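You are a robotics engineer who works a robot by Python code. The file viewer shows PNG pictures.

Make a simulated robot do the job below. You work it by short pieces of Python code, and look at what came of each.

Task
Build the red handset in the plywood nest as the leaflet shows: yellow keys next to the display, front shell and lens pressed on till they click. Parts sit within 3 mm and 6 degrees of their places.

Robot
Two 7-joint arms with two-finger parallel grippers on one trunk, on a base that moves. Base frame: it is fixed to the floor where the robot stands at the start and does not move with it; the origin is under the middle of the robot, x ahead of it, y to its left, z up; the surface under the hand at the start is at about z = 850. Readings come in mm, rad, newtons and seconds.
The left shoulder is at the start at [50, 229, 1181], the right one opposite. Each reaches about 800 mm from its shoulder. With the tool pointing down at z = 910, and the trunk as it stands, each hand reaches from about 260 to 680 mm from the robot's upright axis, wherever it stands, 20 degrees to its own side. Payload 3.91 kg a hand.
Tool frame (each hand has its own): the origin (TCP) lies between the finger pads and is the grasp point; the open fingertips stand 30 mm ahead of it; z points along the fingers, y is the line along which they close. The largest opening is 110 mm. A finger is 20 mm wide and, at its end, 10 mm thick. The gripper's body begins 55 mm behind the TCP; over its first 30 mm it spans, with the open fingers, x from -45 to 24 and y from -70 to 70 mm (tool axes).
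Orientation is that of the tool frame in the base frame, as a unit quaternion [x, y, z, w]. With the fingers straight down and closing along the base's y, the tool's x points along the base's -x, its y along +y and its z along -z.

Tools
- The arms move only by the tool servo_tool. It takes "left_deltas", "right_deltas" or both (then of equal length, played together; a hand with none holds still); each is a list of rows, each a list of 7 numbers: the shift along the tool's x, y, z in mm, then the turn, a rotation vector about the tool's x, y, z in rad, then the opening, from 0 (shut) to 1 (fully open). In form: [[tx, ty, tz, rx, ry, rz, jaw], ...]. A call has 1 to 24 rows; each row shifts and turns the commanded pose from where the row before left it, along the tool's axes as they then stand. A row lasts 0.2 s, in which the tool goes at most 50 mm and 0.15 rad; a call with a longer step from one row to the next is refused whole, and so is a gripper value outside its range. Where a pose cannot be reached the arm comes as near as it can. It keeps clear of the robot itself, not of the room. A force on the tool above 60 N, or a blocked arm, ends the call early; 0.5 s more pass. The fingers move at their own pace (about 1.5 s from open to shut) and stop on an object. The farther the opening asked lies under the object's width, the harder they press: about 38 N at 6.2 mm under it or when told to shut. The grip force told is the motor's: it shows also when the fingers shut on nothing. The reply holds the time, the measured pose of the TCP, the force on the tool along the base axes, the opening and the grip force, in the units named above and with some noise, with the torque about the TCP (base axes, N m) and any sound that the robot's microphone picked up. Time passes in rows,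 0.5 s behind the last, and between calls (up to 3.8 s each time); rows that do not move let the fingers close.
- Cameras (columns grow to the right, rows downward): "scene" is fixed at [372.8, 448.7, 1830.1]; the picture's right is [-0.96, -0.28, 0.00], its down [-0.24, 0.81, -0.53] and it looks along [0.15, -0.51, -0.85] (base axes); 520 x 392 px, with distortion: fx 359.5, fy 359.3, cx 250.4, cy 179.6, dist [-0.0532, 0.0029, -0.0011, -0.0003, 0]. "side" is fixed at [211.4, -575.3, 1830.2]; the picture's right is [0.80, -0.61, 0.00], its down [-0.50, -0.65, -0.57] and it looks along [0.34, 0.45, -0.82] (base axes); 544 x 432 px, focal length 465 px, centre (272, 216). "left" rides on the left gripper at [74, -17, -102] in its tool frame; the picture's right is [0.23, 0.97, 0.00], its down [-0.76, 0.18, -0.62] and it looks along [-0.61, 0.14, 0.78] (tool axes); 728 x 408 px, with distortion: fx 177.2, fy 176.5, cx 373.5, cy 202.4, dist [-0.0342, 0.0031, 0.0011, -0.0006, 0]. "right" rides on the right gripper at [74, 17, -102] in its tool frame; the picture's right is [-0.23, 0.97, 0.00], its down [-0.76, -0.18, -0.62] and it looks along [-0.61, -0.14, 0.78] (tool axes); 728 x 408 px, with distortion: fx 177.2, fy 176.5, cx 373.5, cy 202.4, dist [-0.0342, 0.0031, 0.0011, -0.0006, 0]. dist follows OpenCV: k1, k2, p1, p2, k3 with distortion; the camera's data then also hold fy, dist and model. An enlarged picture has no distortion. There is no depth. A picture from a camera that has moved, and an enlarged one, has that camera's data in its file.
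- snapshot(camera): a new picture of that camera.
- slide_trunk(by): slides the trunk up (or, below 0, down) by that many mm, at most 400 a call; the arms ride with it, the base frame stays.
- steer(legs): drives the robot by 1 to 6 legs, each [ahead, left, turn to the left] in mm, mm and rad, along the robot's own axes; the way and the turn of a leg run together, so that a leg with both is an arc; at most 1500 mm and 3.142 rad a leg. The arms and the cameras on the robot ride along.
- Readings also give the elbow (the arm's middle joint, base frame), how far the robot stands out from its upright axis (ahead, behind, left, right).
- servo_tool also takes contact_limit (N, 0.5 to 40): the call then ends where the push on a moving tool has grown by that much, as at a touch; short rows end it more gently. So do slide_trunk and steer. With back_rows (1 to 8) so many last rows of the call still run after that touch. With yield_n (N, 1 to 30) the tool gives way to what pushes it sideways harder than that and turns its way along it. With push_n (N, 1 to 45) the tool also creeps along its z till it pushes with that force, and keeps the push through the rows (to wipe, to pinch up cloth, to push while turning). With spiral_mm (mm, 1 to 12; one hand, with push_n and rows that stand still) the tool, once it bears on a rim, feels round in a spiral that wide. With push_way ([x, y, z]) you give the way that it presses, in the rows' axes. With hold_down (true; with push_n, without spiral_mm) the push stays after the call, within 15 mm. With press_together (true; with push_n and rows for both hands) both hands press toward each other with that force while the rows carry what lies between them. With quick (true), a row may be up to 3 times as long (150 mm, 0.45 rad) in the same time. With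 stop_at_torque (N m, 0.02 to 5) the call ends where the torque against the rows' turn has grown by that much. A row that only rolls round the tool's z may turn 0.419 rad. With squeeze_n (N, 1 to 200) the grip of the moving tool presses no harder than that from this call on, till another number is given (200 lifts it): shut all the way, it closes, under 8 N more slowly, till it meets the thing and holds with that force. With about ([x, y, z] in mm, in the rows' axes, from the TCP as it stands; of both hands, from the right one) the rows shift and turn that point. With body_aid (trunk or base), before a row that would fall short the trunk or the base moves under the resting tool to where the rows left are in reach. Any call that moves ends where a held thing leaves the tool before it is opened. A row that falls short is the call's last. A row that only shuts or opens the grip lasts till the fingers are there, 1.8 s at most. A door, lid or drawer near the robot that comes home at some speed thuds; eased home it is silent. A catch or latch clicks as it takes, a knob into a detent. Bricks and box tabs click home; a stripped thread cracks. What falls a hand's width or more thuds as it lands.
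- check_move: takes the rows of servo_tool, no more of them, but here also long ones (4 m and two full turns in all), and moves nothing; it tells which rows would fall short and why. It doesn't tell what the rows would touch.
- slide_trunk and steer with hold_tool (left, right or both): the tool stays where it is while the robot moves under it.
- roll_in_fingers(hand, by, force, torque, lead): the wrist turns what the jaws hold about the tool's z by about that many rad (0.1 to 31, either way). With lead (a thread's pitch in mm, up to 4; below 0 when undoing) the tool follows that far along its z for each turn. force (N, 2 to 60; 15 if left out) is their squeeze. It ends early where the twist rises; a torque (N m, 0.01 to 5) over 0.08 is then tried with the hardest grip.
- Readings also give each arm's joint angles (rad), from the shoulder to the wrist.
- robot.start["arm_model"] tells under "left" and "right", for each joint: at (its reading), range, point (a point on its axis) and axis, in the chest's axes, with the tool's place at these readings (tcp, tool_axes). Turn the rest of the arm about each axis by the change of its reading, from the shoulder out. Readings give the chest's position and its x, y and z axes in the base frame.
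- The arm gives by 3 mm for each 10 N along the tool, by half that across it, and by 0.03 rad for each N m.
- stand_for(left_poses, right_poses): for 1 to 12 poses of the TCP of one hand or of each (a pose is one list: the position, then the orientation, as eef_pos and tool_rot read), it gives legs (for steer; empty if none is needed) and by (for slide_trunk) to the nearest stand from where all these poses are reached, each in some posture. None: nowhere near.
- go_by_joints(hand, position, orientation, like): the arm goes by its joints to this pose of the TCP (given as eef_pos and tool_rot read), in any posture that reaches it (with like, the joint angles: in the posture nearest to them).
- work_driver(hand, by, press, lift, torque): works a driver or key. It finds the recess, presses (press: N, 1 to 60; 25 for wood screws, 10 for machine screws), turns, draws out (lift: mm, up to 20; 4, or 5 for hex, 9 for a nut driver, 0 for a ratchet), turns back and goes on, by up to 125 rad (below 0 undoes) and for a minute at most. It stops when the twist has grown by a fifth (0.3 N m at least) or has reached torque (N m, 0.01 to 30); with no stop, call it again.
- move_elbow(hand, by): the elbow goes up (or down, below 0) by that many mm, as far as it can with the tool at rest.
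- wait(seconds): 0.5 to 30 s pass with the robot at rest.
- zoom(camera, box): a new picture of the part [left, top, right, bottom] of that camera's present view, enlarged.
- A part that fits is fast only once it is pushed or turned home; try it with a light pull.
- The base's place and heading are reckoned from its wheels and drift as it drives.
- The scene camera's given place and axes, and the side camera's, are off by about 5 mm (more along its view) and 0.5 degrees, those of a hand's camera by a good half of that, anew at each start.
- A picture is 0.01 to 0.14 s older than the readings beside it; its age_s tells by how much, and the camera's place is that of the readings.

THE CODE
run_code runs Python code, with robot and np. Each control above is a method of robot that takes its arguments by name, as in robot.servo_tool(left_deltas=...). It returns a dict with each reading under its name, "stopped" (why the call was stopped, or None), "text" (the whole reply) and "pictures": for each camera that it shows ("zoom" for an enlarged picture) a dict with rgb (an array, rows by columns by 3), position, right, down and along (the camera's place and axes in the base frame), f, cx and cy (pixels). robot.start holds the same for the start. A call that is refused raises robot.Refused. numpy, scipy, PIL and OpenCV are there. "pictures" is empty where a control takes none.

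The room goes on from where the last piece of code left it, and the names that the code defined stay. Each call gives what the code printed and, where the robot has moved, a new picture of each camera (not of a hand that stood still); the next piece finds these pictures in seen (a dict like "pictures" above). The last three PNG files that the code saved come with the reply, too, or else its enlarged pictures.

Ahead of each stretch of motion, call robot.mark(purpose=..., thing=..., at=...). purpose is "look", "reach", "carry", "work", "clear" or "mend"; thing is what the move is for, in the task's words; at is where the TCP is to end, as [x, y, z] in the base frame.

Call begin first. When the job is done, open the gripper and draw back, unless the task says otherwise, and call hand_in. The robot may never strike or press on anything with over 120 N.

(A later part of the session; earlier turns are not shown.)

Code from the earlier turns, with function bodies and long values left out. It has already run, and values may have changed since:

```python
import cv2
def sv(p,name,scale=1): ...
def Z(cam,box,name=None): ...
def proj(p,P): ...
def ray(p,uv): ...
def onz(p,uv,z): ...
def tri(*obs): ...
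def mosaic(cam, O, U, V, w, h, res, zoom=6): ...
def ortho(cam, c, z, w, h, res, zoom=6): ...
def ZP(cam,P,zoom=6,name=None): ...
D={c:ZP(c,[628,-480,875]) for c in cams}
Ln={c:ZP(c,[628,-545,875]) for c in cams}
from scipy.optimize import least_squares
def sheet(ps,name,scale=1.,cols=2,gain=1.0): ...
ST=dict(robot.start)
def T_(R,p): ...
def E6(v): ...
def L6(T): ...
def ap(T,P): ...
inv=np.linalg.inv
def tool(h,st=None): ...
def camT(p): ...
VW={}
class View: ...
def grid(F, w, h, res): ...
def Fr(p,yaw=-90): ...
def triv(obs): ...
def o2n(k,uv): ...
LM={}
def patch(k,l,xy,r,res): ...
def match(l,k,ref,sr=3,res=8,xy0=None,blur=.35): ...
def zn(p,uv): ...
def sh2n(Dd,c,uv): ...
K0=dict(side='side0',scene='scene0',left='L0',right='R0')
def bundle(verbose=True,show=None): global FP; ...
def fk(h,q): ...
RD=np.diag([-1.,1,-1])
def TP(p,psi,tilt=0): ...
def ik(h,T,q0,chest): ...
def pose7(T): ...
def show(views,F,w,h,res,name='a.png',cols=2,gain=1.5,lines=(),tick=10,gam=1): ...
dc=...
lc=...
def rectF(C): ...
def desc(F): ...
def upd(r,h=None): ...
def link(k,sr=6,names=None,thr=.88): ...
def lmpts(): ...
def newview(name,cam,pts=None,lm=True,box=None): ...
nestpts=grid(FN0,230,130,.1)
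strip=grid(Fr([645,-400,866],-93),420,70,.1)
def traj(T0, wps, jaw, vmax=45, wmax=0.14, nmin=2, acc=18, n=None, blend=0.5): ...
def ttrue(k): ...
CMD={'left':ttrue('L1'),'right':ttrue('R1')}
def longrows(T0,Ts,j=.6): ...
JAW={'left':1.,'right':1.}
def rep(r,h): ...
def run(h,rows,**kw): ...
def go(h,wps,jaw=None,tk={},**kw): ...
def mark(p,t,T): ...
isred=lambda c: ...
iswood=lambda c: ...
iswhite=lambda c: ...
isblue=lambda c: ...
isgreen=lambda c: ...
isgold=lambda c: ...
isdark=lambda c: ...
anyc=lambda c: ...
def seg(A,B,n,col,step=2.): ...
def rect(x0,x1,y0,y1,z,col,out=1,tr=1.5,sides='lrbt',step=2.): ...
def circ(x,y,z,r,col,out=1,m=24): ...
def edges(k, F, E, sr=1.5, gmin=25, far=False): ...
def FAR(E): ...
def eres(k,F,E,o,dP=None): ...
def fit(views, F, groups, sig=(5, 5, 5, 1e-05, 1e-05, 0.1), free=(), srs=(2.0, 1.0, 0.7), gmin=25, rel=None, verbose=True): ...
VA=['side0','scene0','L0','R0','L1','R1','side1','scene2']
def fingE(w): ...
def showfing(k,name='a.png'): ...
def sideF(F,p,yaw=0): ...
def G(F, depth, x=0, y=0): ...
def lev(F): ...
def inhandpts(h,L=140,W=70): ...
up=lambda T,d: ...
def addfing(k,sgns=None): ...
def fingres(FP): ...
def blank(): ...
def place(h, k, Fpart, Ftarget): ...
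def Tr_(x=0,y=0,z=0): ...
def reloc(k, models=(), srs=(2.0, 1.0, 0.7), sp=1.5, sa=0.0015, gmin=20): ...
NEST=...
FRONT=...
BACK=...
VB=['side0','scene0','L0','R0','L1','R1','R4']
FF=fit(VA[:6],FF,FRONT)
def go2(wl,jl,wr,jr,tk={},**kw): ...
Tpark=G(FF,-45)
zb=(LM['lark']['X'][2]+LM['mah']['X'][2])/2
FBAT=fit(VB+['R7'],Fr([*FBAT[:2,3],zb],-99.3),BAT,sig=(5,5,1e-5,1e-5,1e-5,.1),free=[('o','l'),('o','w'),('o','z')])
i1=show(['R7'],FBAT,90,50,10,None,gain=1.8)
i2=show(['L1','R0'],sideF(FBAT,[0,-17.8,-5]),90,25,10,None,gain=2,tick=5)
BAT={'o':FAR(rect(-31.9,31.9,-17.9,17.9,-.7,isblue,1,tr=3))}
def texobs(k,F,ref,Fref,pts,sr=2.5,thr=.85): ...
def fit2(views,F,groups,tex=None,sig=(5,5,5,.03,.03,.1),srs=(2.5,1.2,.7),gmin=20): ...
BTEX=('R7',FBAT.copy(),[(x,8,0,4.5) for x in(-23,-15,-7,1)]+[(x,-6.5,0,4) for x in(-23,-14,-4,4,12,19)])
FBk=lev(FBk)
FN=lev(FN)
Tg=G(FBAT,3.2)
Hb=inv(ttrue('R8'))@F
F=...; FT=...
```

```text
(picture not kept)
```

```python
cnt=[10]
def look(h,H,model,tex,FT,fixed,extra=(),L=140):
    k=h[0].upper()+str(cnt[0]);cnt[0]+=1
    newview(k,h,np.vstack([inhandpts(h,L),grid(FN,220,110,.12).reshape(-1,3)]));reloc(k,fixed)
    vs=[k]
    for c in extra:
        vs.append(c+k[1:]);newview(vs[-1],c,grid(FN,180,90,.12).reshape(-1,3),lm=False)
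    F=fit2(vs,ttrue(k)@H,model,tex);print('in hand',desc(inv(ttrue(k))@F),'TO TARGET',desc(inv(FT)@F));CMD[h]=ttrue(k);return k,F
go('right',place('right','R9',lev(F),FT@Tr_(z=7)),tk=dict(acc=3))
k,F=look('right',Hb,BAT,BTEX,FT,[(FN,NEST),(FBk,BACK)])
e=L6(inv(FT)@F)
if abs(e[0])<.7 and abs(e[1])<.7:
    Tt=place('right',k,lev(F),FT@Tr_(z=5.8))
    run('right',[list(map(float,L6(inv(CMD['right'])@Tt)))+[0]]+[[0,0,d,0,0,0,0] for d in (1.2,.8,.5)],contact_limit=3)
    k,F=look('right',Hb,BAT,BTEX,FT,[(FN,NEST),(FBk,BACK)])
blank()
```

```text
right t 30.1 pos [506.3, -214.2, 901.1] cmd [ 506.2 -215.3  901. ] F [-0.5, -0.4, 0.7] M [0.01, 0.03, -0.02] w 34.9 gf 10.9 stop None ["right joints allow a turn about the tool's z of: [3.316, -2.618]"]
R10 ['conn', 'pad11', 'pad13', 'pad22', 'pad41', 'pad43', 'hand', 'tH', 'tS']
reloc R10 [-1.3  -1.61 -0.16 -0.98  2.21  0.31] [(190, 0.1), (223, 0.09)] 9 0.00033 tool (array([ 506.  , -214.73,  900.99]), array([ 87.21,  -0.17, 179.64]))
fit (array([ 506.04, -215.57,  873.7 ]), array([-92.75,  -0.12,   0.32])) {'R10': (13, 0.03)} {'R10': (10, 0.01)}
in hand (array([-0.92, -0.08, 27.29]), array([179.96,   0.29, 179.97])) TO TARGET (array([-0.46, -0.23,  6.86]), array([ 0.37, -0.12,  0.32]))
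right t 31.2 pos [504.9, -214.7, 895.9] cmd [ 506.2 -215.2  897.4] F [0.0, -0.2, -0.3] M [-0.04, -0.01, 0.01] w 34.9 gf 10.8 stop None ["right joints allow a turn about the tool's z of: [3.316, -2.618]"]
R11 ['conn', 'pad11', 'pad13', 'pad22', 'pad41', 'pad43', 'hand', 'tH', 'tS']
reloc R11 [-0.69 -1.22  0.05 -0.92 -0.1  -1.03] [(176, 0.11), (241, 0.07)] 9 0.00017 tool (array([ 505.48, -214.6 ,  897.41]), array([ 86.76,  -0.15, 179.65]))
fit (array([ 505.52, -215.43,  870.15]), array([-93.22,  -0.06,   0.32])) {'R11': (14, 0.01)} {'R11': (10, 0.01)}
in hand (array([-0.9 , -0.08, 27.25]), array([179.97,   0.21, 179.97])) TO TARGET (array([-0.58, -0.76,  3.31]), array([-0.1 , -0.06,  0.32]))
at 31 s; pictures: scene, right, side, z.png
```

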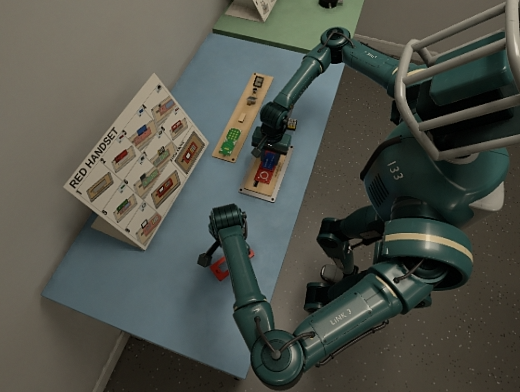

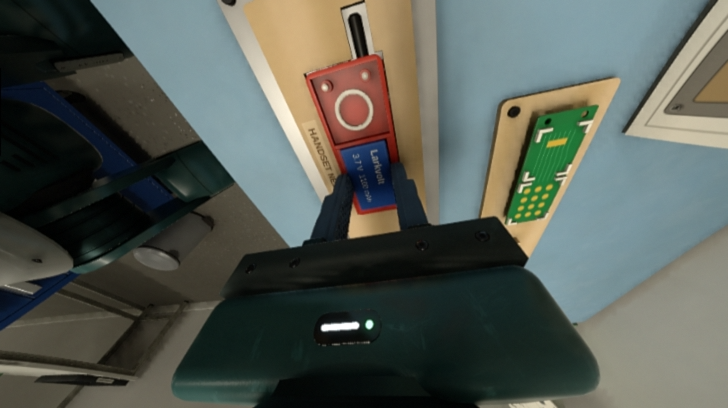

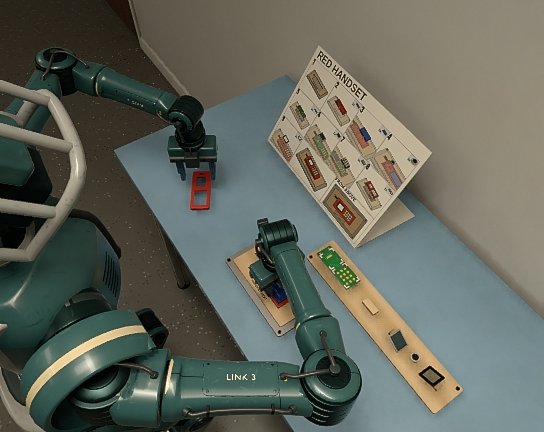

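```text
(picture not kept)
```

```python
FS=Fr(LM['spk']['X'],-93.1);print(desc(FS))
mark('clear','battery',up(CMD['right'],40))
run('right',[[0,0,0,0,0,0,.38]])
mark('reach','speaker',G(FS,2.7))
go('right',[up(CMD['right'],50),G(FS,-50),G(FS,-10)],jaw=lambda s:float(np.interp(s,[.3,.7],[.38,.28])),tk=dict(acc=14))
newview('R12','right',np.vstack([grid(FS,180,80,.15).reshape(-1,3),grid(Fr([471,-400,860]),60,50,.15).reshape(-1,3)]))
newview('side12','side',nestpts,lm=False);newview('scene12','scene',nestpts,lm=False)
FBk=fit(['side12','scene12'],FBk,BACK,gmin=15)
F=fit2(['side12','scene12'],FT@Tr_(z=-.5),{},BTEX);print('battery',desc(inv(FBk)@F))
i1=show(['side12','scene12'],FBk,150,60,5,None)
sheet([np.vstack(i1)]+show(['R12'],FS,40,30,20,None,tick=5),'a.png')
```

```text
(array([ 638.97, -514.51,  871.94]), array([-93.1,   0. ,   0. ]))
right t 31.6 pos [505.2, -215.3, 898.1] cmd [ 505.5 -214.6  897.4] F [0.2, 0.5, -0.8] M [0.02, 0.03, -0.04] w 41.3 gf 0.0 stop None ["right joints allow a turn about the tool's z of: [3.316, -2.618]"]
right t 34.7 pos [640.4, -515.9, 913.3] cmd [ 639.  -514.5  911.9] F [0.3, -1.5, 0.5] M [0.02, 0.02, -0.01] w 32.3 gf 0.0 stop None ["right joints allow a turn about the tool's z of: [4.363, -1.571]"]
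R12 ['k2', 'spk']
(array([ 507.31, -193.96,  866.92]), array([-93.3,   0. ,   0. ])) {} {'side12': (263, 0.07), 'scene12': (264, 0.06)}
fit (array([ 505.48, -215.43,  866.6 ]), array([-93.25,   0.13,  -0.06])) {} {'side12': (10, 0.02), 'scene12': (10, 0.03)}
battery (array([21.54, -0.59, -0.32]), array([ 0.05,  0.13, -0.06]))
at 35 s; pictures: scene, right, side, a.png
```

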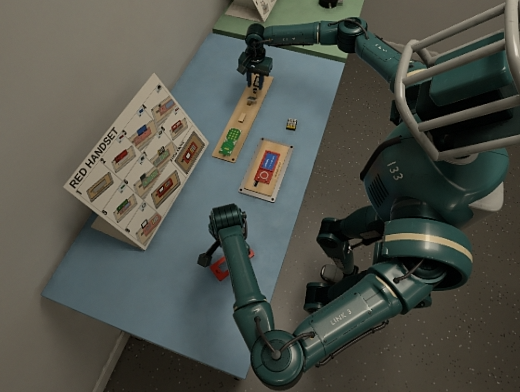

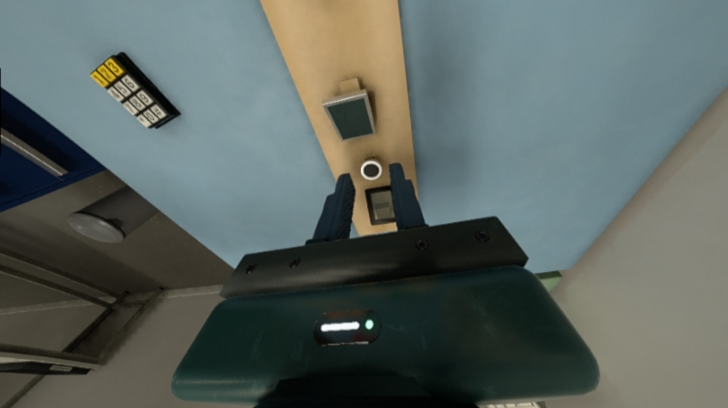

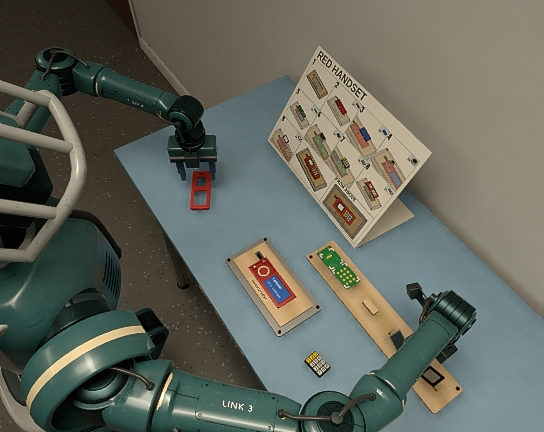

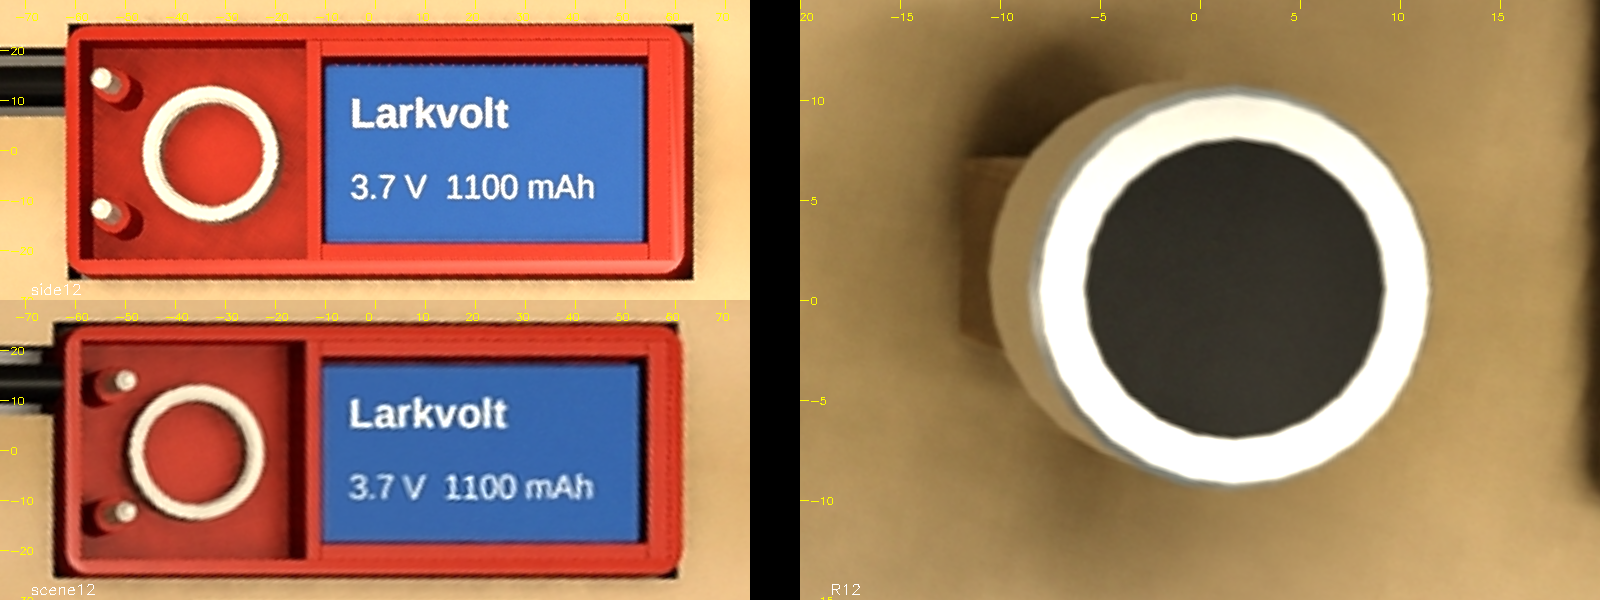

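```python
reloc('R12')
SPK={'b':circ(0,0,0,7.5,isdark),'o':FAR(circ(0,0,-.5,10,anyc))}
FS=fit(VB,FS,{'b':SPK['b']},sig=(5,5,5,1e-5,1e-5,1e-5),free=[('b','n')])
RING={'ro':FAR(circ(-34.1,0,-2.4,13.4,iswhite,m=48)),'ri':FAR(circ(-34.1,0,-2.4,10.8,iswhite,-1,m=48))}
fit(['R9','R10','R11','side7','scene7','side12','scene12'],FBk,RING,sig=[1e-5]*6,free=[(g,a) for g in RING for a in 'nxyz'])
DC=[triv({K0[c]:sh2n(D,c,uv) for c,uv in o.items()})[0] for o in dc];LC=[triv({K0[c]:sh2n(Ln,c,uv) for c,uv in o.items()})[0] for o in lc]
Fd=rectF(DC);Fl=rectF(LC)
isscr=lambda c:(c[...,1]>c[...,0])&(c.max(-1)<100)
DISP={'s':rect(-17.8,17.8,-13.8,13.8,0,isscr,1,tr=1)}
Fd=fit(['side0','R0','R1','R4','R12'],Fd,DISP,sig=(5,5,5,.1,.1,.1),free=[('s','l'),('s','w')],srs=(2.5,1.5,1,.7))
i1=show(['R12','side0','R1'],Fd,60,44,10,None,tick=5,gain=1.8);i2=show(['R12','side0','L1'],Fl,60,44,10,None,tick=5,gain=1.5,gam=.6)
sheet(i1+i2,'a.png',cols=3)
```

```text
reloc R12 [-0.58 -1.41 -0.13  0.47  0.36 -1.96] [] 2 0.00017 tool (array([ 639.45, -515.45,  913.34]), array([  86.86,    0.06, -179.89]))
(array([ 639.47, -514.46,  871.92]), array([-93.1,  -0. ,  -0. ])) {'b.n': -0.09} {'side0': (24, 0.04), 'scene0': (24, 0.02), 'L0': (24, 0.03), 'R0': (24, 0.09), 'L1': (24, 0.03), 'R1': (24, 0.04), 'R4': (24, 0.03)}
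(array([ 507.31, -193.96,  866.92]), array([-93.3,   0. ,   0. ])) {'ro.n': -0.03, 'ro.x': 0.02, 'ro.y': 0.06, 'ro.z': -0.01, 'ri.n': -0.27, 'ri.x': 0.02, 'ri.y': 0.1, 'ri.z': 0.48} {'R9': (50, 0.03), 'R10': (49, 0.03), 'R11': (49, 0.02), 'side7': (48, 0.06), 'scene7': (47, 0.06), 'side12': (48, 0.06), 'scene12': (47, 0.07)}
size 41.01206401378614 31.776255236339253
size 30.167094419083607 21.0832648851382
(array([ 637.48, -469.23,  870.53]), array([-94.41,  30.1 ,  -0.62])) {'s.l': -0.34, 's.w': -0.34} {'side0': (56, 0.01), 'R0': (56, 0.03), 'R1': (56, 0.04), 'R4': (49, 0.09), 'R12': (56, 0.06)}
at 35 s; pictures: a.png
```

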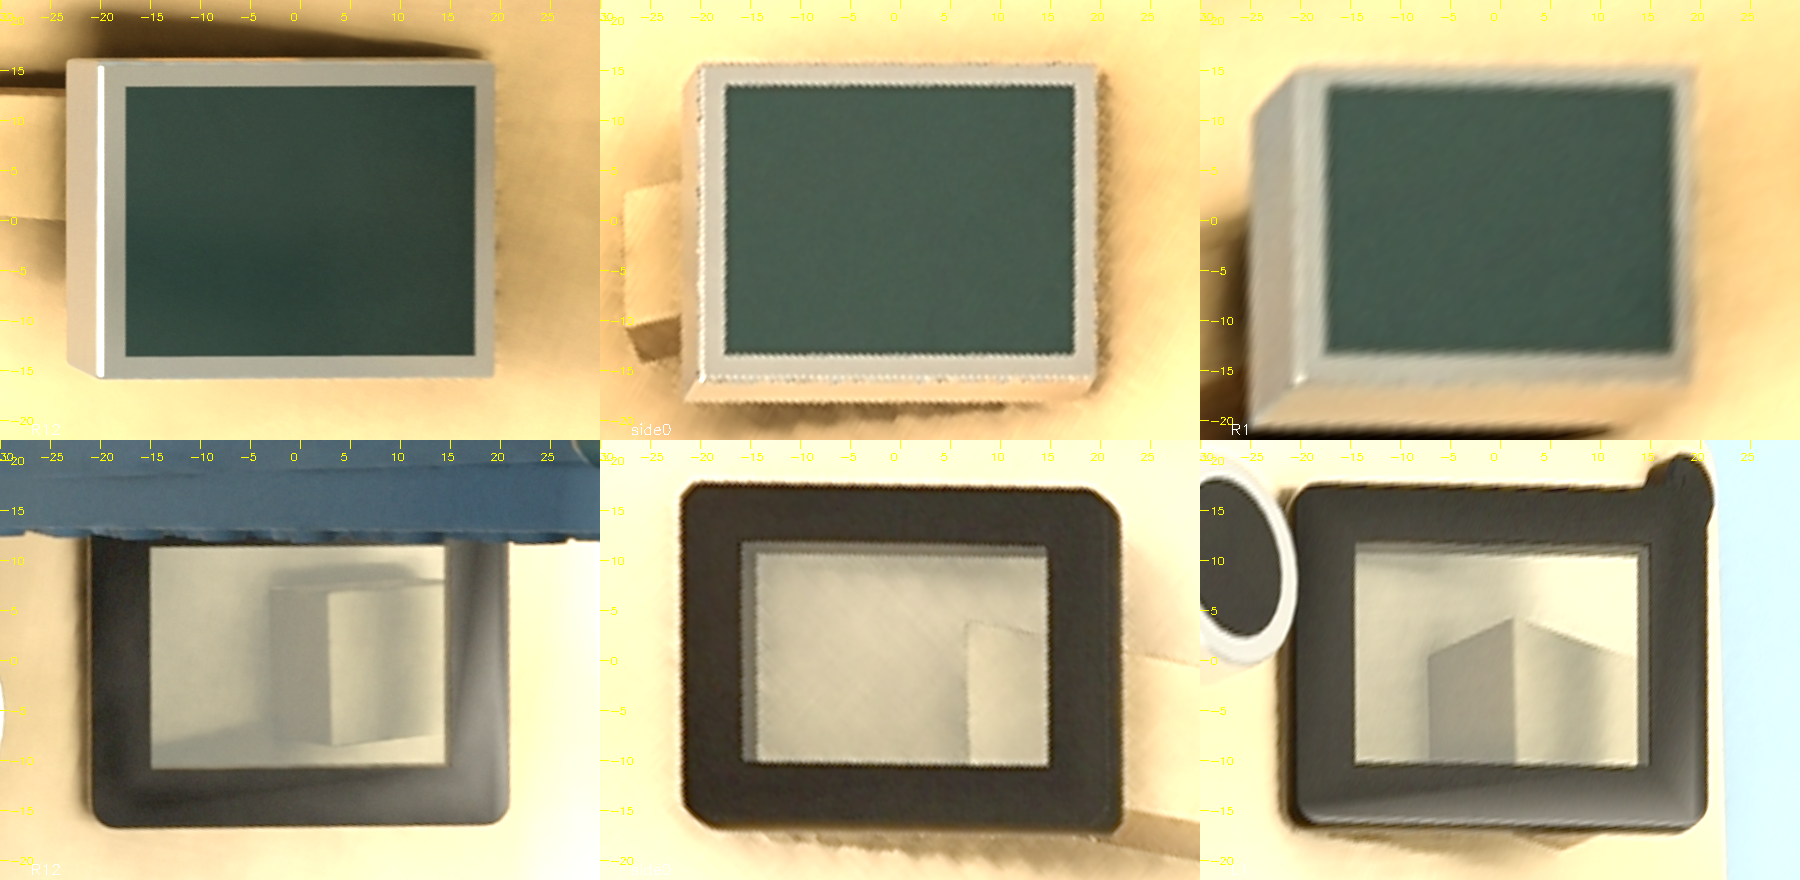

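```python
DISP={'s':rect(-17.46,17.46,-13.46,13.46,0,isscr,1,tr=1)}
SPK={'b':circ(0,0,0,7.45,isdark,m=40)}
reloc('R12',[(Fd,DISP),(FS,SPK)])
F=fit2(['R12'],FS,SPK,sig=(5,5,.1,1e-5,1e-5,1e-5));print(desc(inv(ttrue('R12'))@F))
CMD['right']=ttrue('R12');Tg=G(F,2.6);mark('reach','speaker',Tg)
go('right',Tg,tk=dict(acc=5))
newview('R13','right',grid(FS,130,60,.15),lm=False);reloc('R13',[(Fd,DISP),(FS,SPK)]);H0=inv(ttrue('R13'))@FS;print(desc(H0));blank()
cnt[0]=15
if 26.7<H0[2,3]<27.9 and abs(H0[1,3])<1.2:
    run('right',[[0,0,0,0,0,0,0]],squeeze_n=10);LM['spk']['gone']=1
    newview('R14','right',inhandpts('right',30,30),lm=False)
    F=fit2(['R14'],ttrue('R14')@H0,SPK,sig=(5,5,.1,1e-5,1e-5,1e-5));Hs=inv(ttrue('R14'))@F;print('in hand',desc(Hs))
    if 18<ST['right_grip_width']<20.5:
        CMD['right']=ttrue('R13');FT=FBk@Tr_(-34.1,0,0);Tn=FT@Tr_(z=9)@inv(Hs);mark('carry','speaker',FT@Tr_(z=1.5)@inv(Hs))
        go('right',[up(CMD['right'],45),up(Tn,35),Tn],tk=dict(acc=12))
        FBa=FBk@Tr_(21.54,-.59,-.32)
        k,F=look('right',Hs,SPK,None,FT,[(FN,NEST),(FBk,BACK)])
        print(desc(inv(FT)@ttrue(k)@Hs))
        show([k],FT,60,56,12,cols=1,tick=5)
```

```text
reloc R12 [-0.37 -1.52 -0.07  0.27 -0.26 -2.5 ] [(56, 0.01), (40, 0.01)] 2 0.00029 tool (array([ 639.59, -515.45,  913.24]), array([  86.86,    0.06, -179.84]))
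fit (array([ 639.46, -514.46,  871.92]), array([-93.1,  -0. ,  -0. ])) {'R12': (40, 0.01)} {}
(array([ 1.03, -0.07, 41.32]), array([ 179.96,   -0.06, -179.84]))
right t 35.7 pos [639.1, -515.3, 898.5] cmd [ 639.5 -514.5  899.3] F [0.7, 0.2, -0.7] M [-0.03, 0.03, 0.0] w 32.3 gf 0.1 stop None ["right joints allow a turn about the tool's z of: [4.363, -1.571]"]
reloc R13 [ 0.09 -0.98 -0.61  0.03  0.55 -0.74] [(56, 0.01), (40, 0.01)] 0  tool (array([ 639.15, -514.88,  898.83]), array([  86.8 ,    0.09, -179.81]))
(array([ 0.48,  0.38, 26.91]), array([ 179.9 ,   -0.09, -179.81]))
right t 37.1 pos [639.0, -515.6, 898.5] cmd [ 639.5 -514.5  899.3] F [0.4, 0.2, 0.3] M [-0.02, 0.0, -0.05] w 18.9 gf 6.0 stop None ["right joints allow a turn about the tool's z of: [4.363, -1.571]"]
fit (array([ 638.13, -514.56,  871.27]), array([-93.11,   0.04,   0.15])) {'R14': (40, 0.01)} {}
in hand (array([ 0.46, -0.08, 26.9 ]), array([ 179.9 ,   -0.09, -179.81]))
right t 40.4 pos [510.1, -159.3, 903.2] cmd [ 509.4 -160.3  902.8] F [-0.1, 0.3, 0.3] M [0.01, 0.0, 0.0] w 18.9 gf 6.8 stop None ["right joints allow a turn about the tool's z of: [3.491, -2.793]"]
R15 ['conn', 'pad11', 'pad13', 'pad22', 'pad41']
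reloc R15 [-0.86  0.17  0.99  1.02  1.07 -1.2 ] [(121, 0.1), (108, 0.06)] 5 0.00019 tool (array([ 508.96, -158.87,  902.71]), array([ 86.75,  -0.01, 179.96]))
fit (array([ 509.02, -158.09,  876.31]), array([-93.15,   0.31,   0.33])) {'R15': (40, 0.01)} {}
in hand (array([ 0.77,  0.01, 26.4 ]), array([ 179.9 ,   -0.3 , -179.71])) TO TARGET (array([-1.81, -0.35,  9.39]), array([0.14, 0.31, 0.33]))
(array([-1.49, -0.44,  8.88]), array([0.14, 0.09, 0.23]))
at 40 s; pictures: scene, right, side, z.png, a.png
```

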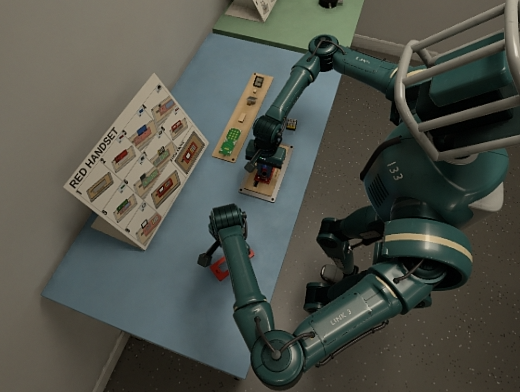

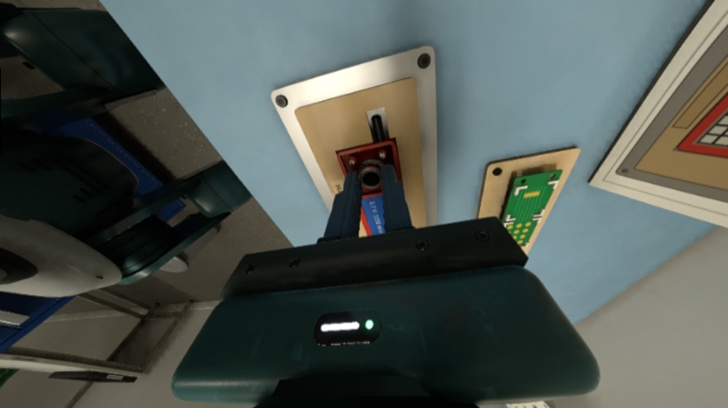

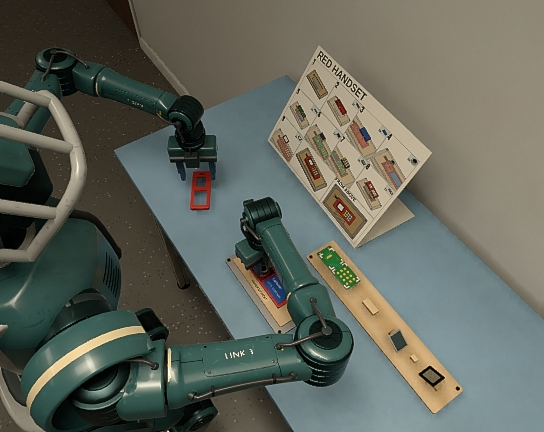

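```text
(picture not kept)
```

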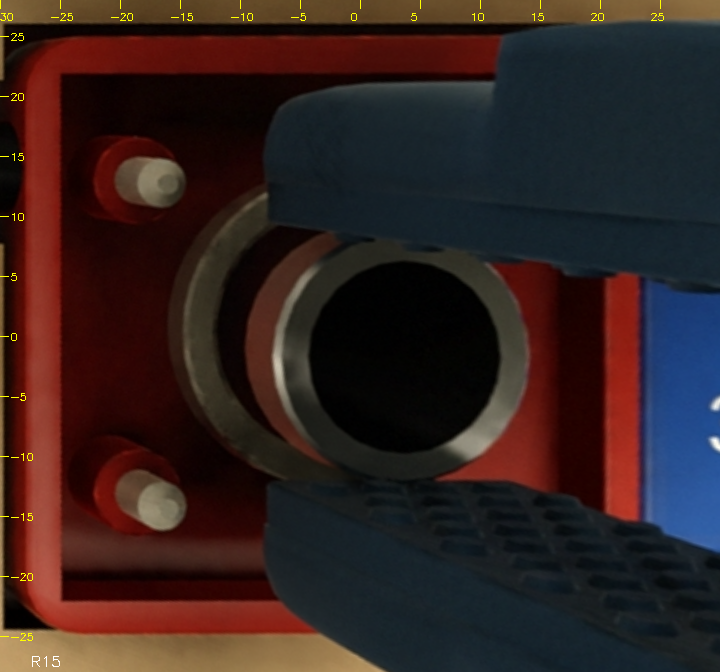

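```python
go('right',place('right',k,lev(ttrue(k)@Hs),FT@Tr_(z=4.3)),tk=dict(acc=3))
k,F=look('right',Hs,SPK,None,FT,[(FN,NEST),(FBk,BACK)]);F=lev(ttrue(k)@Hs);e=L6(inv(FT)@F);print(e)
if np.hypot(*e[:2])<.8:
    Tt=place('right',k,F,FT@Tr_(z=3.3))
    run('right',[list(map(float,L6(inv(CMD['right'])@Tt)))+[0]]+[[0,0,d,0,0,0,0] for d in (1,.6)],contact_limit=3)
    k,F=look('right',Hs,SPK,None,FT,[(FN,NEST),(FBk,BACK)]);print(desc(inv(FT)@ttrue(k)@Hs))
show([k],FT@Tr_(z=-2.2),60,56,10,cols=1,tick=5,gain=2.2)
```

```text
right t 41.3 pos [509.6, -161.1, 896.4] cmd [ 509.3 -160.4  898.1] F [-0.1, -0.3, -0.3] M [0.03, 0.04, 0.01] w 18.9 gf 6.3 stop None ["right joints allow a turn about the tool's z of: [3.491, -2.793]"]
R16 ['conn', 'pad11', 'pad13', 'pad22', 'pad41']
reloc R16 [-0.12 -0.98 -0.56  0.04  2.37 -1.39] [(107, 0.09), (98, 0.06)] 5 0.00022 tool (array([ 509.25, -160.2 ,  897.75]), array([ 86.75,  -0.06, 179.99]))
fit (array([ 509.33, -159.33,  871.46]), array([-93.15,   0.36,   0.33])) {'R16': (40, 0.01)} {}
in hand (array([ 0.84,  0.02, 26.29]), array([ 179.9 ,   -0.3 , -179.68])) TO TARGET (array([-0.59,  0.02,  4.54]), array([0.15, 0.36, 0.33]))
[-0.209 -0.08   3.928 -0.    -0.     0.003]
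right t 42.2 pos [509.0, -161.0, 895.3] cmd [ 509.3 -160.4  895.5] F [0.5, -0.6, 0.3] M [-0.02, -0.01, -0.02] w 18.9 gf 6.9 stop None ["right joints allow a turn about the tool's z of: [3.491, -2.793]"]
R17 ['conn', 'pad11', 'pad13', 'pad22', 'pad41']
reloc R17 [ 0.23 -1.3  -0.79  1.01  1.13 -0.46] [(115, 0.09), (99, 0.06)] 5 0.00029 tool (array([ 508.86, -161.  ,  896.08]), array([ 86.25,  -0.02, 180.  ]))
fit (array([ 508.92, -160.21,  869.7 ]), array([-93.65,   0.33,   0.31])) {'R17': (40, 0.01)} {}
in hand (array([ 0.79,  0.01, 26.38]), array([ 179.9 ,   -0.31, -179.69])) TO TARGET (array([ 0.31, -0.33,  2.78]), array([-0.35,  0.33,  0.31]))
(array([ 0.64, -0.42,  2.26]), array([-0.36,  0.11,  0.19]))
at 42 s; pictures: scene, right, side, a.png
```

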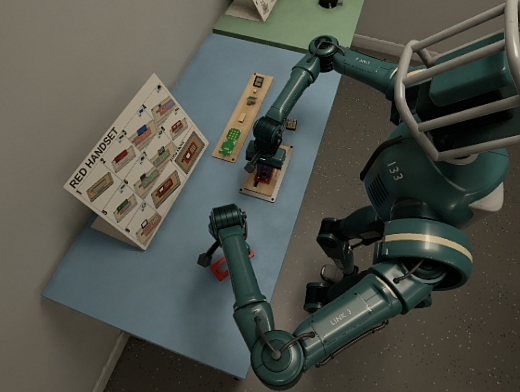

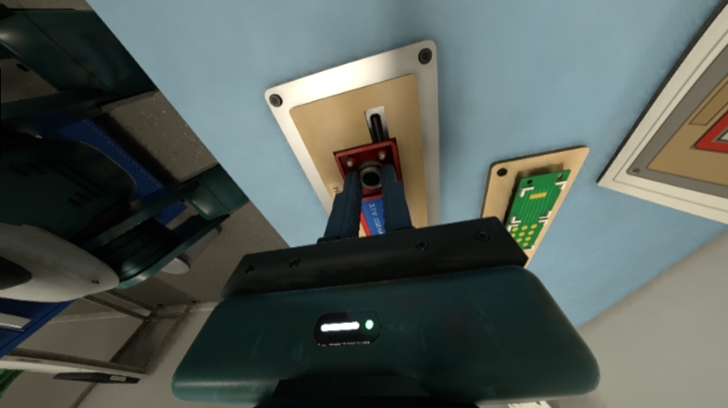

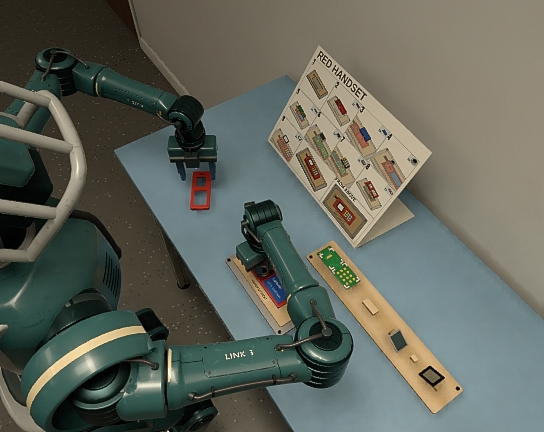

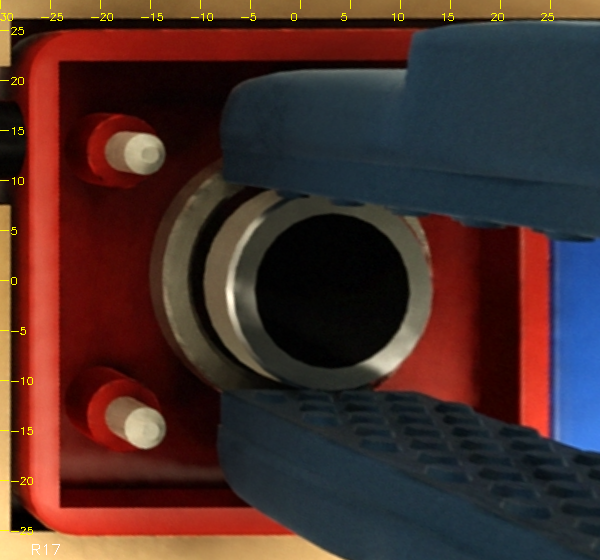

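```python
PCB={'pads':sum([circ(12.45+11.05*i,10.1*j,0,3.1,isgold,m=10) for i in range(4) for j in(-1,0,1)],[]),'conn':rect(-36.5,-31.2,-7.3,7.3,0,isgold,tr=.6,step=1.5),'o':FAR(rect(-57.8,57.8,-21,21,-.1,isgreen,1,tr=4)),'h':FAR(circ(-53.1,13,0,2.5,isgreen,-1)+circ(-53.1,-13,0,2.5,isgreen,-1))}
VP=['side0','scene0','L0','R0','R1','R4','R9','R10','R11','L6']
FP0=Fr(LM['pad22']['X'],-93.5)@Tr_(-23.5)
FPc=fit(VP,FP0,PCB,free=[('pads','x'),('pads','n'),('conn','x'),('conn','l'),('conn','w'),('o','l'),('o','w'),('o','z'),('h','x'),('h','n'),('h','z')])
run('right',[[.2,.15,.7,0,0,0,0],[0,0,0,0,0,0,0],[0,0,0,0,0,0,.207],[0,0,0,0,0,0,.207]])
newview('R18','right',np.vstack([inhandpts('right'),grid(FN,220,110,.12).reshape(-1,3)]));reloc('R18',[(FN,NEST),(FBk,BACK)]);cnt[0]=20
F=fit2(['R18'],FT@Tr_(z=-.7),SPK,sig=(5,5,5,.01,.01,1e-5));print(desc(inv(FT)@F))
if (inv(FT)@F)[2,3]<.6:
    CMD['right']=ttrue('R18');mark('reach','circuit board',G(FPc,2.5))
    go('right',[up(CMD['right'],40),G(FPc,-36),G(FPc,-10)],jaw=lambda s:float(np.interp(s,[.2,.6],[.207,.48])),tk=dict(acc=10))
    newview('R19','right',np.vstack([grid(FPc,140,70,.15).reshape(-1,3),nestpts.reshape(-1,3)]))
    newview('side19','side',nestpts,lm=False);newview('scene19','scene',nestpts,lm=False)
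    reloc('R19',[(FN,NEST)])
    i1=show(['R19','scene19'],FBk,150,60,5,None)
    sheet([np.hstack(i1)]+show(['R19'],FPc,150,56,10,None),'a.png',cols=1)
else: blank()
```

```text
(array([ 654.37, -257.67,  867.87]), array([-93.3,  -0. ,  -0. ])) {'pads.x': -0.05, 'pads.n': -0.11, 'conn.x': 0.35, 'conn.l': -0.05, 'conn.w': 0.07, 'o.l': -0.3, 'o.w': -0.02, 'o.z': -0.19, 'h.x': 0.53, 'h.n': 0.11, 'h.z': -0.19} {'side0': (213, 0.04), 'scene0': (206, 0.06), 'L0': (144, 0.04), 'R0': (201, 0.07), 'R1': (137, 0.05), 'R4': (134, 0.04), 'R9': (205, 0.03), 'R10': (202, 0.04), 'R11': (201, 0.04), 'L6': (87, 0.06)}
right t 43.1 pos [508.9, -162.0, 895.4] cmd [ 509.  -160.8  895.4] F [-0.3, -0.3, 0.5] M [0.04, -0.03, 0.0] w 23.0 gf 0.1 stop None ["right joints allow a turn about the tool's z of: [3.491, -2.793]"]
R18 ['conn', 'pad11', 'pad13', 'pad22', 'pad41']
reloc R18 [-1.01 -0.67 -0.08  0.44  4.15  0.71] [(112, 0.08), (108, 0.04)] 5 0.00058 tool (array([ 508.93, -161.12,  894.71]), array([ 86.32,   0.  , 179.87]))
fit (array([ 508.82, -160.45,  866.23]), array([-93.3 ,   0.07,   0.14])) {'R18': (40, 0.01)} {}
(array([ 0.56, -0.42, -0.69]), array([0.  , 0.07, 0.14]))
right t 45.6 pos [654.4, -258.4, 908.3] cmd [ 654.4 -257.7  907.9] F [0.2, 0.4, 0.0] M [0.01, -0.02, 0.03] w 53.0 gf 0.0 stop None ["right joints allow a turn about the tool's z of: [3.84, -2.094]"]
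R19 ['conn', 'pad11', 'pad13', 'pad22', 'pad41', 'pad43', 'hand', 'nest', 'tH', 'tS', 'tT']
reloc R19 [ 0.38 -1.17  0.61 -0.75 -2.34 -0.8 ] [(194, 0.02)] 11 0.00042 tool (array([ 655.24, -257.45,  908.09]), array([  86.7 ,   -0.18, -179.91]))
at 46 s; pictures: scene, right, side, a.png
```

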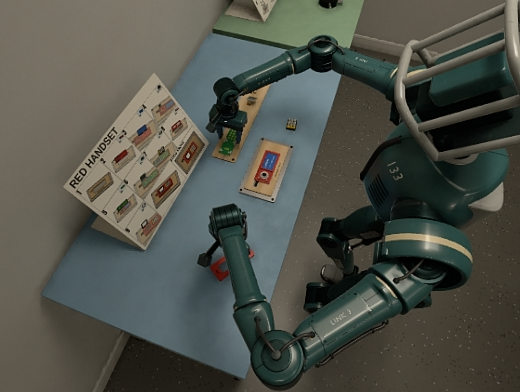

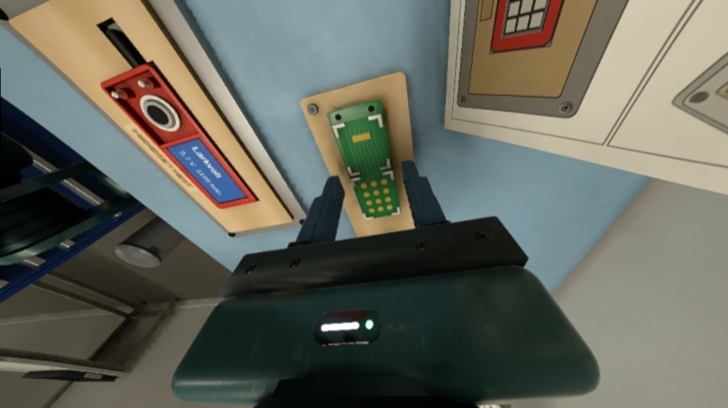

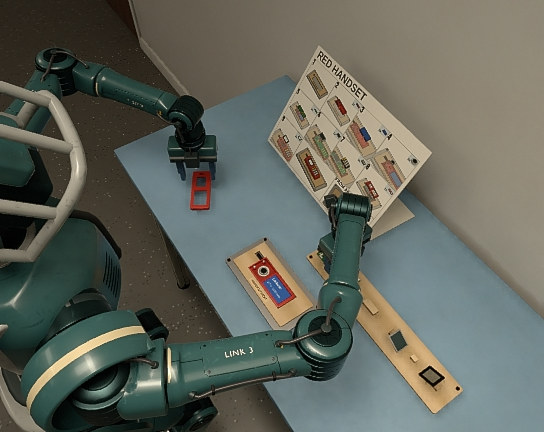

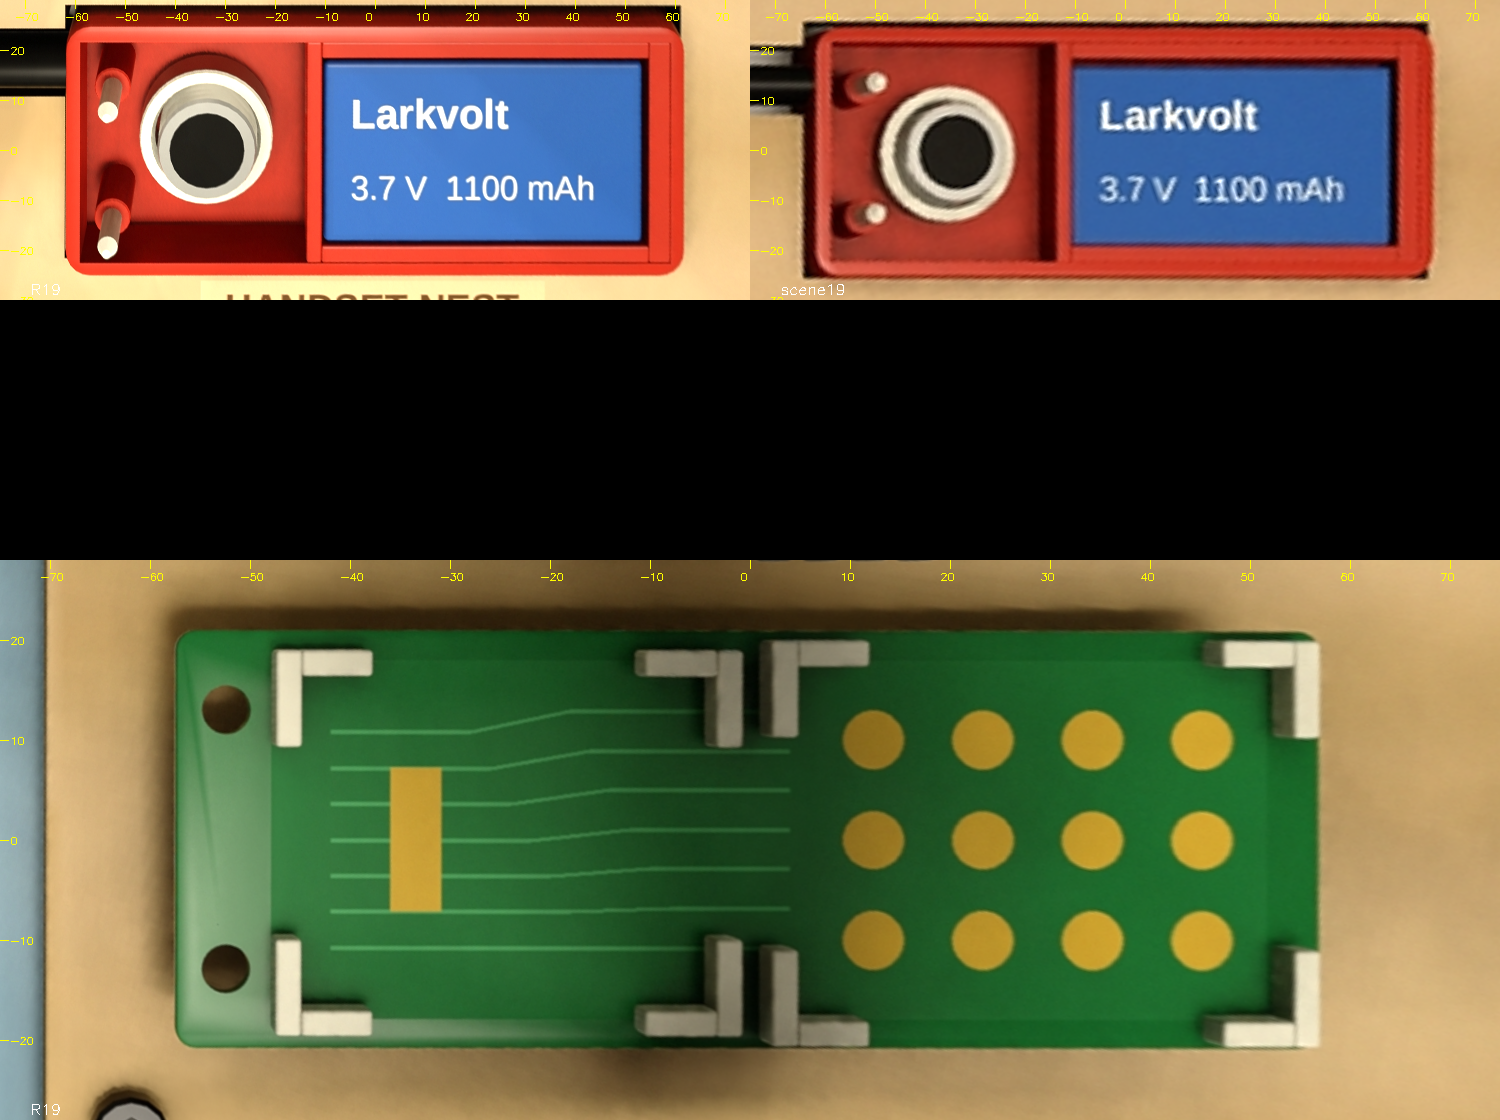

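```python
PCB={'pads':sum([circ(12.4+11.0*i,10.05*j,0,3.05,isgold,m=10) for i in range(4) for j in(-1,0,1)],[]),'conn':rect(-36.1,-30.9,-7.3,7.3,0,isgold,tr=.6,step=1.5),'o':FAR(rect(-57.5,57.5,-21,21,-.3,isgreen,1,tr=4)),'h':FAR(circ(-52.57,13,-.2,2.4,isgreen,-1)+circ(-52.57,-13,-.2,2.4,isgreen,-1))}
reloc('R19',[(FN,NEST),(FPc,PCB)])
isw=lambda c:(c.min(-1)>60)&(c.max(-1)<1.45*c.min(-1))
def both(x,nx): return FAR(seg([x,11,3],[x,16,3],[nx,0,0],isw,1)+seg([x,-16,3],[x,-11,3],[nx,0,0],isw,1))
def bothy(xs,y,ny): return FAR(sum([seg([a,s*y,3],[a+5,s*y,3],[0,s*ny,0],isw,1) for a in xs for s in(-1,1)],[]))
BR={'dl':both(-45.4,1),'dr':both(-4.5,-1),'kl':both(3.1,1),'kr':both(53,-1),'dy':bothy((-44,-11),16.7,-1),'ky':bothy((4,47),17.7,-1),'dlo':both(-47.9,-1)}
fit(VP+['R19'],FPc,BR,sig=[1e-5,1e-5,2,1e-5,1e-5,1e-5],free=[(g,'x') for g in('dl','dr','kl','kr','dlo')]+[('dy','n'),('ky','n')],srs=(1.5,1,.7))
FBk=fit(['R19','side19','scene19'],FBk,BACK,gmin=15)
PO_={'p':FAR(circ(-52.6,13,0,3.6,isred)+circ(-52.6,-13,0,3.6,isred))}
fit(['R19','R9','R10','R11'],FBk,PO_,sig=[1e-5]*6,free=[('p',a) for a in 'xyzn'],gmin=12,srs=(1,.7))
print('spk',desc(inv(FBk)@fit2(['R19','side19','scene19'],FT,SPK,sig=(5,5,5,.1,.1,1e-5))))
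print(desc(inv(ttrue('R19'))@FPc))
i1=show(['R19'],sideF(FBk,[-52.6,13,2]),20,14,30,None,tick=2)+show(['R19'],sideF(FBk,[-52.6,-13,2]),20,14,30,None,tick=2)+show(['R11'],sideF(FPc,[0,-21,0]),20,14,30,None,tick=2)
sheet(i1,'a.png',cols=3)
```

```text
reloc R19 [ 0.06 -1.18  0.21 -1.37 -0.34 -0.18] [(194, 0.06), (223, 0.05)] 11 0.00033 tool (array([ 655.24, -257.24,  908.45]), array([ 86.75,  -0.12, 179.99]))
(array([ 654.37, -257.67,  867.34]), array([-93.3,  -0. ,  -0. ])) {'dl.x': -0.15, 'dr.x': -0.05, 'kl.x': 0.39, 'kr.x': -0.52, 'dlo.x': -0.19, 'dy.n': 0.18, 'ky.n': 0.2} {'side0': (50, 0.02), 'scene0': (40, 0.05), 'L0': (22, 0.03), 'R0': (40, 0.07), 'R1': (35, 0.03), 'R4': (22, 0.02), 'R9': (40, 0.05), 'R10': (40, 0.05), 'R11': (40, 0.04), 'L6': (35, 0.05), 'R19': (40, 0.05)}
(array([ 506.92, -193.99,  866.95]), array([-93.36,   0.  ,   0.  ])) {} {'R19': (282, 0.08), 'side19': (263, 0.06), 'scene19': (264, 0.08)}
(array([ 506.92, -193.99,  866.95]), array([-93.36,   0.  ,   0.  ])) {'p.x': 0.03, 'p.y': 0.31, 'p.z': 0.6, 'p.n': -0.29} {'R19': (16, 0.07), 'R9': (25, 0.05), 'R10': (26, 0.06), 'R11': (26, 0.03)}
fit (array([ 508.83, -160.35,  866.72]), array([-93.3 ,   0.15,  -0.16])) {'R19': (40, 0.01), 'side19': (40, 0.04), 'scene19': (40, 0.04)} {}
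spk (array([-33.7 ,  -0.07,  -0.22]), array([ 0.07,  0.15, -0.16]))
(array([-0.57, -0.85, 40.58]), array([-179.95,    0.12,  179.99]))
at 46 s; pictures: a.png
```

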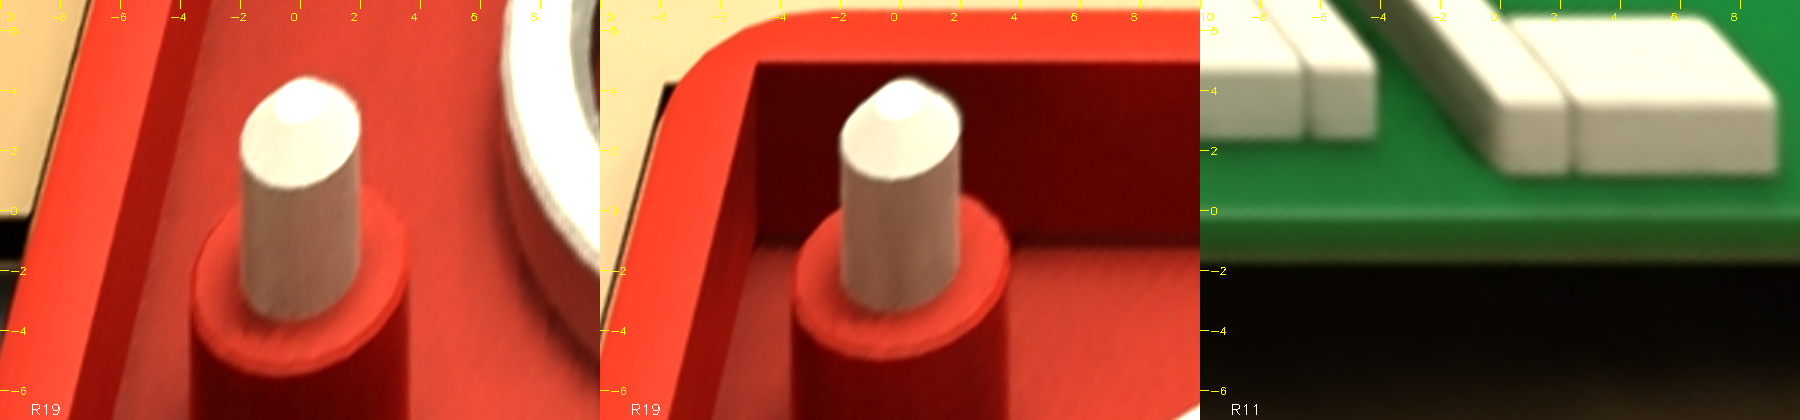

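```python
CMD['right']=ttrue('R19');Tg=G(FPc,3.0);mark('reach','circuit board',Tg)
go('right',Tg,tk=dict(acc=5))
run('right',[[0,0,0,0,0,0,0]],squeeze_n=14)
for n in LM:
    if n.startswith(('pad','conn')):LM[n]['gone']=1
newview('R20','right',inhandpts('right',130,50),lm=False);cnt[0]=21
F=fit2(['R20'],ttrue('R20')@T_(RD,[0,0,27]),PCB);Hp=inv(ttrue('R20'))@F;print('in hand',desc(Hp))
if 39<ST['right_grip_width']<43 and 25.3<Hp[2,3]<28:
    FT=FBk.copy();Tn=G(FT@Tr_(z=13),30-Hp[2,3],x=Hp[0,3]);mark('carry','circuit board',up(Tn,-10))
    go('right',[up(CMD['right'],32),up(Tn,20),Tn],tk=dict(acc=10))
    k,F=look('right',Hp,PCB,None,FT,[(FN,NEST)],extra=['scene'])
    show([k],FT@Tr_(-45,0,5),60,60,10,cols=1,tick=5,gain=2)
else: blank()
```

```text
right t 46.6 pos [653.5, -257.9, 893.9] cmd [ 654.4 -257.7  894.9] F [-0.1, 0.4, 0.3] M [0.05, -0.03, -0.01] w 53.0 gf 0.1 stop None ["right joints allow a turn about the tool's z of: [3.84, -2.094]"]
right t 48.1 pos [653.5, -257.9, 893.9] cmd [ 654.4 -257.7  894.9] F [-0.1, 0.5, 0.8] M [0.0, 0.0, -0.02] w 41.2 gf 11.2 stop None ["right joints allow a turn about the tool's z of: [3.84, -2.094]"]
fit (array([ 653.17, -258.39,  868.19]), array([-93.36,  -0.11,   0.09])) {'R20': (212, 0.03)} {}
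in hand (array([ 0.13, -0.05, 26.89]), array([-179.94,    0.11,  179.98]))
right t 50.3 pos [506.1, -195.4, 905.5] cmd [ 506.9 -194.1  906.8] F [0.4, -0.3, 0.2] M [-0.01, -0.01, -0.03] w 41.2 gf 11.4 stop None ["right joints allow a turn about the tool's z of: [3.316, -2.618]"]
R21 ['hand', 'tH']
reloc R21 [ 1.03 -0.7  -0.01  0.31 -2.98 -3.65] [(179, 0.09)] 2 0.00059 tool (array([ 507.05, -194.88,  905.57]), array([  86.74,    0.09, -179.72]))
fit (array([ 506.9 , -194.76,  878.81]), array([-93.32,  -0.05,  -0.2 ])) {'R21': (182, 0.04), 'scene21': (35, 0.06)} {}
in hand (array([ 0.16, -0.03, 26.76]), array([-179.94,   -0.04, -179.92])) TO TARGET (array([ 0.77,  0.03, 11.87]), array([ 0.04, -0.05, -0.2 ]))
at 50 s; pictures: scene, right, side, a.png
```

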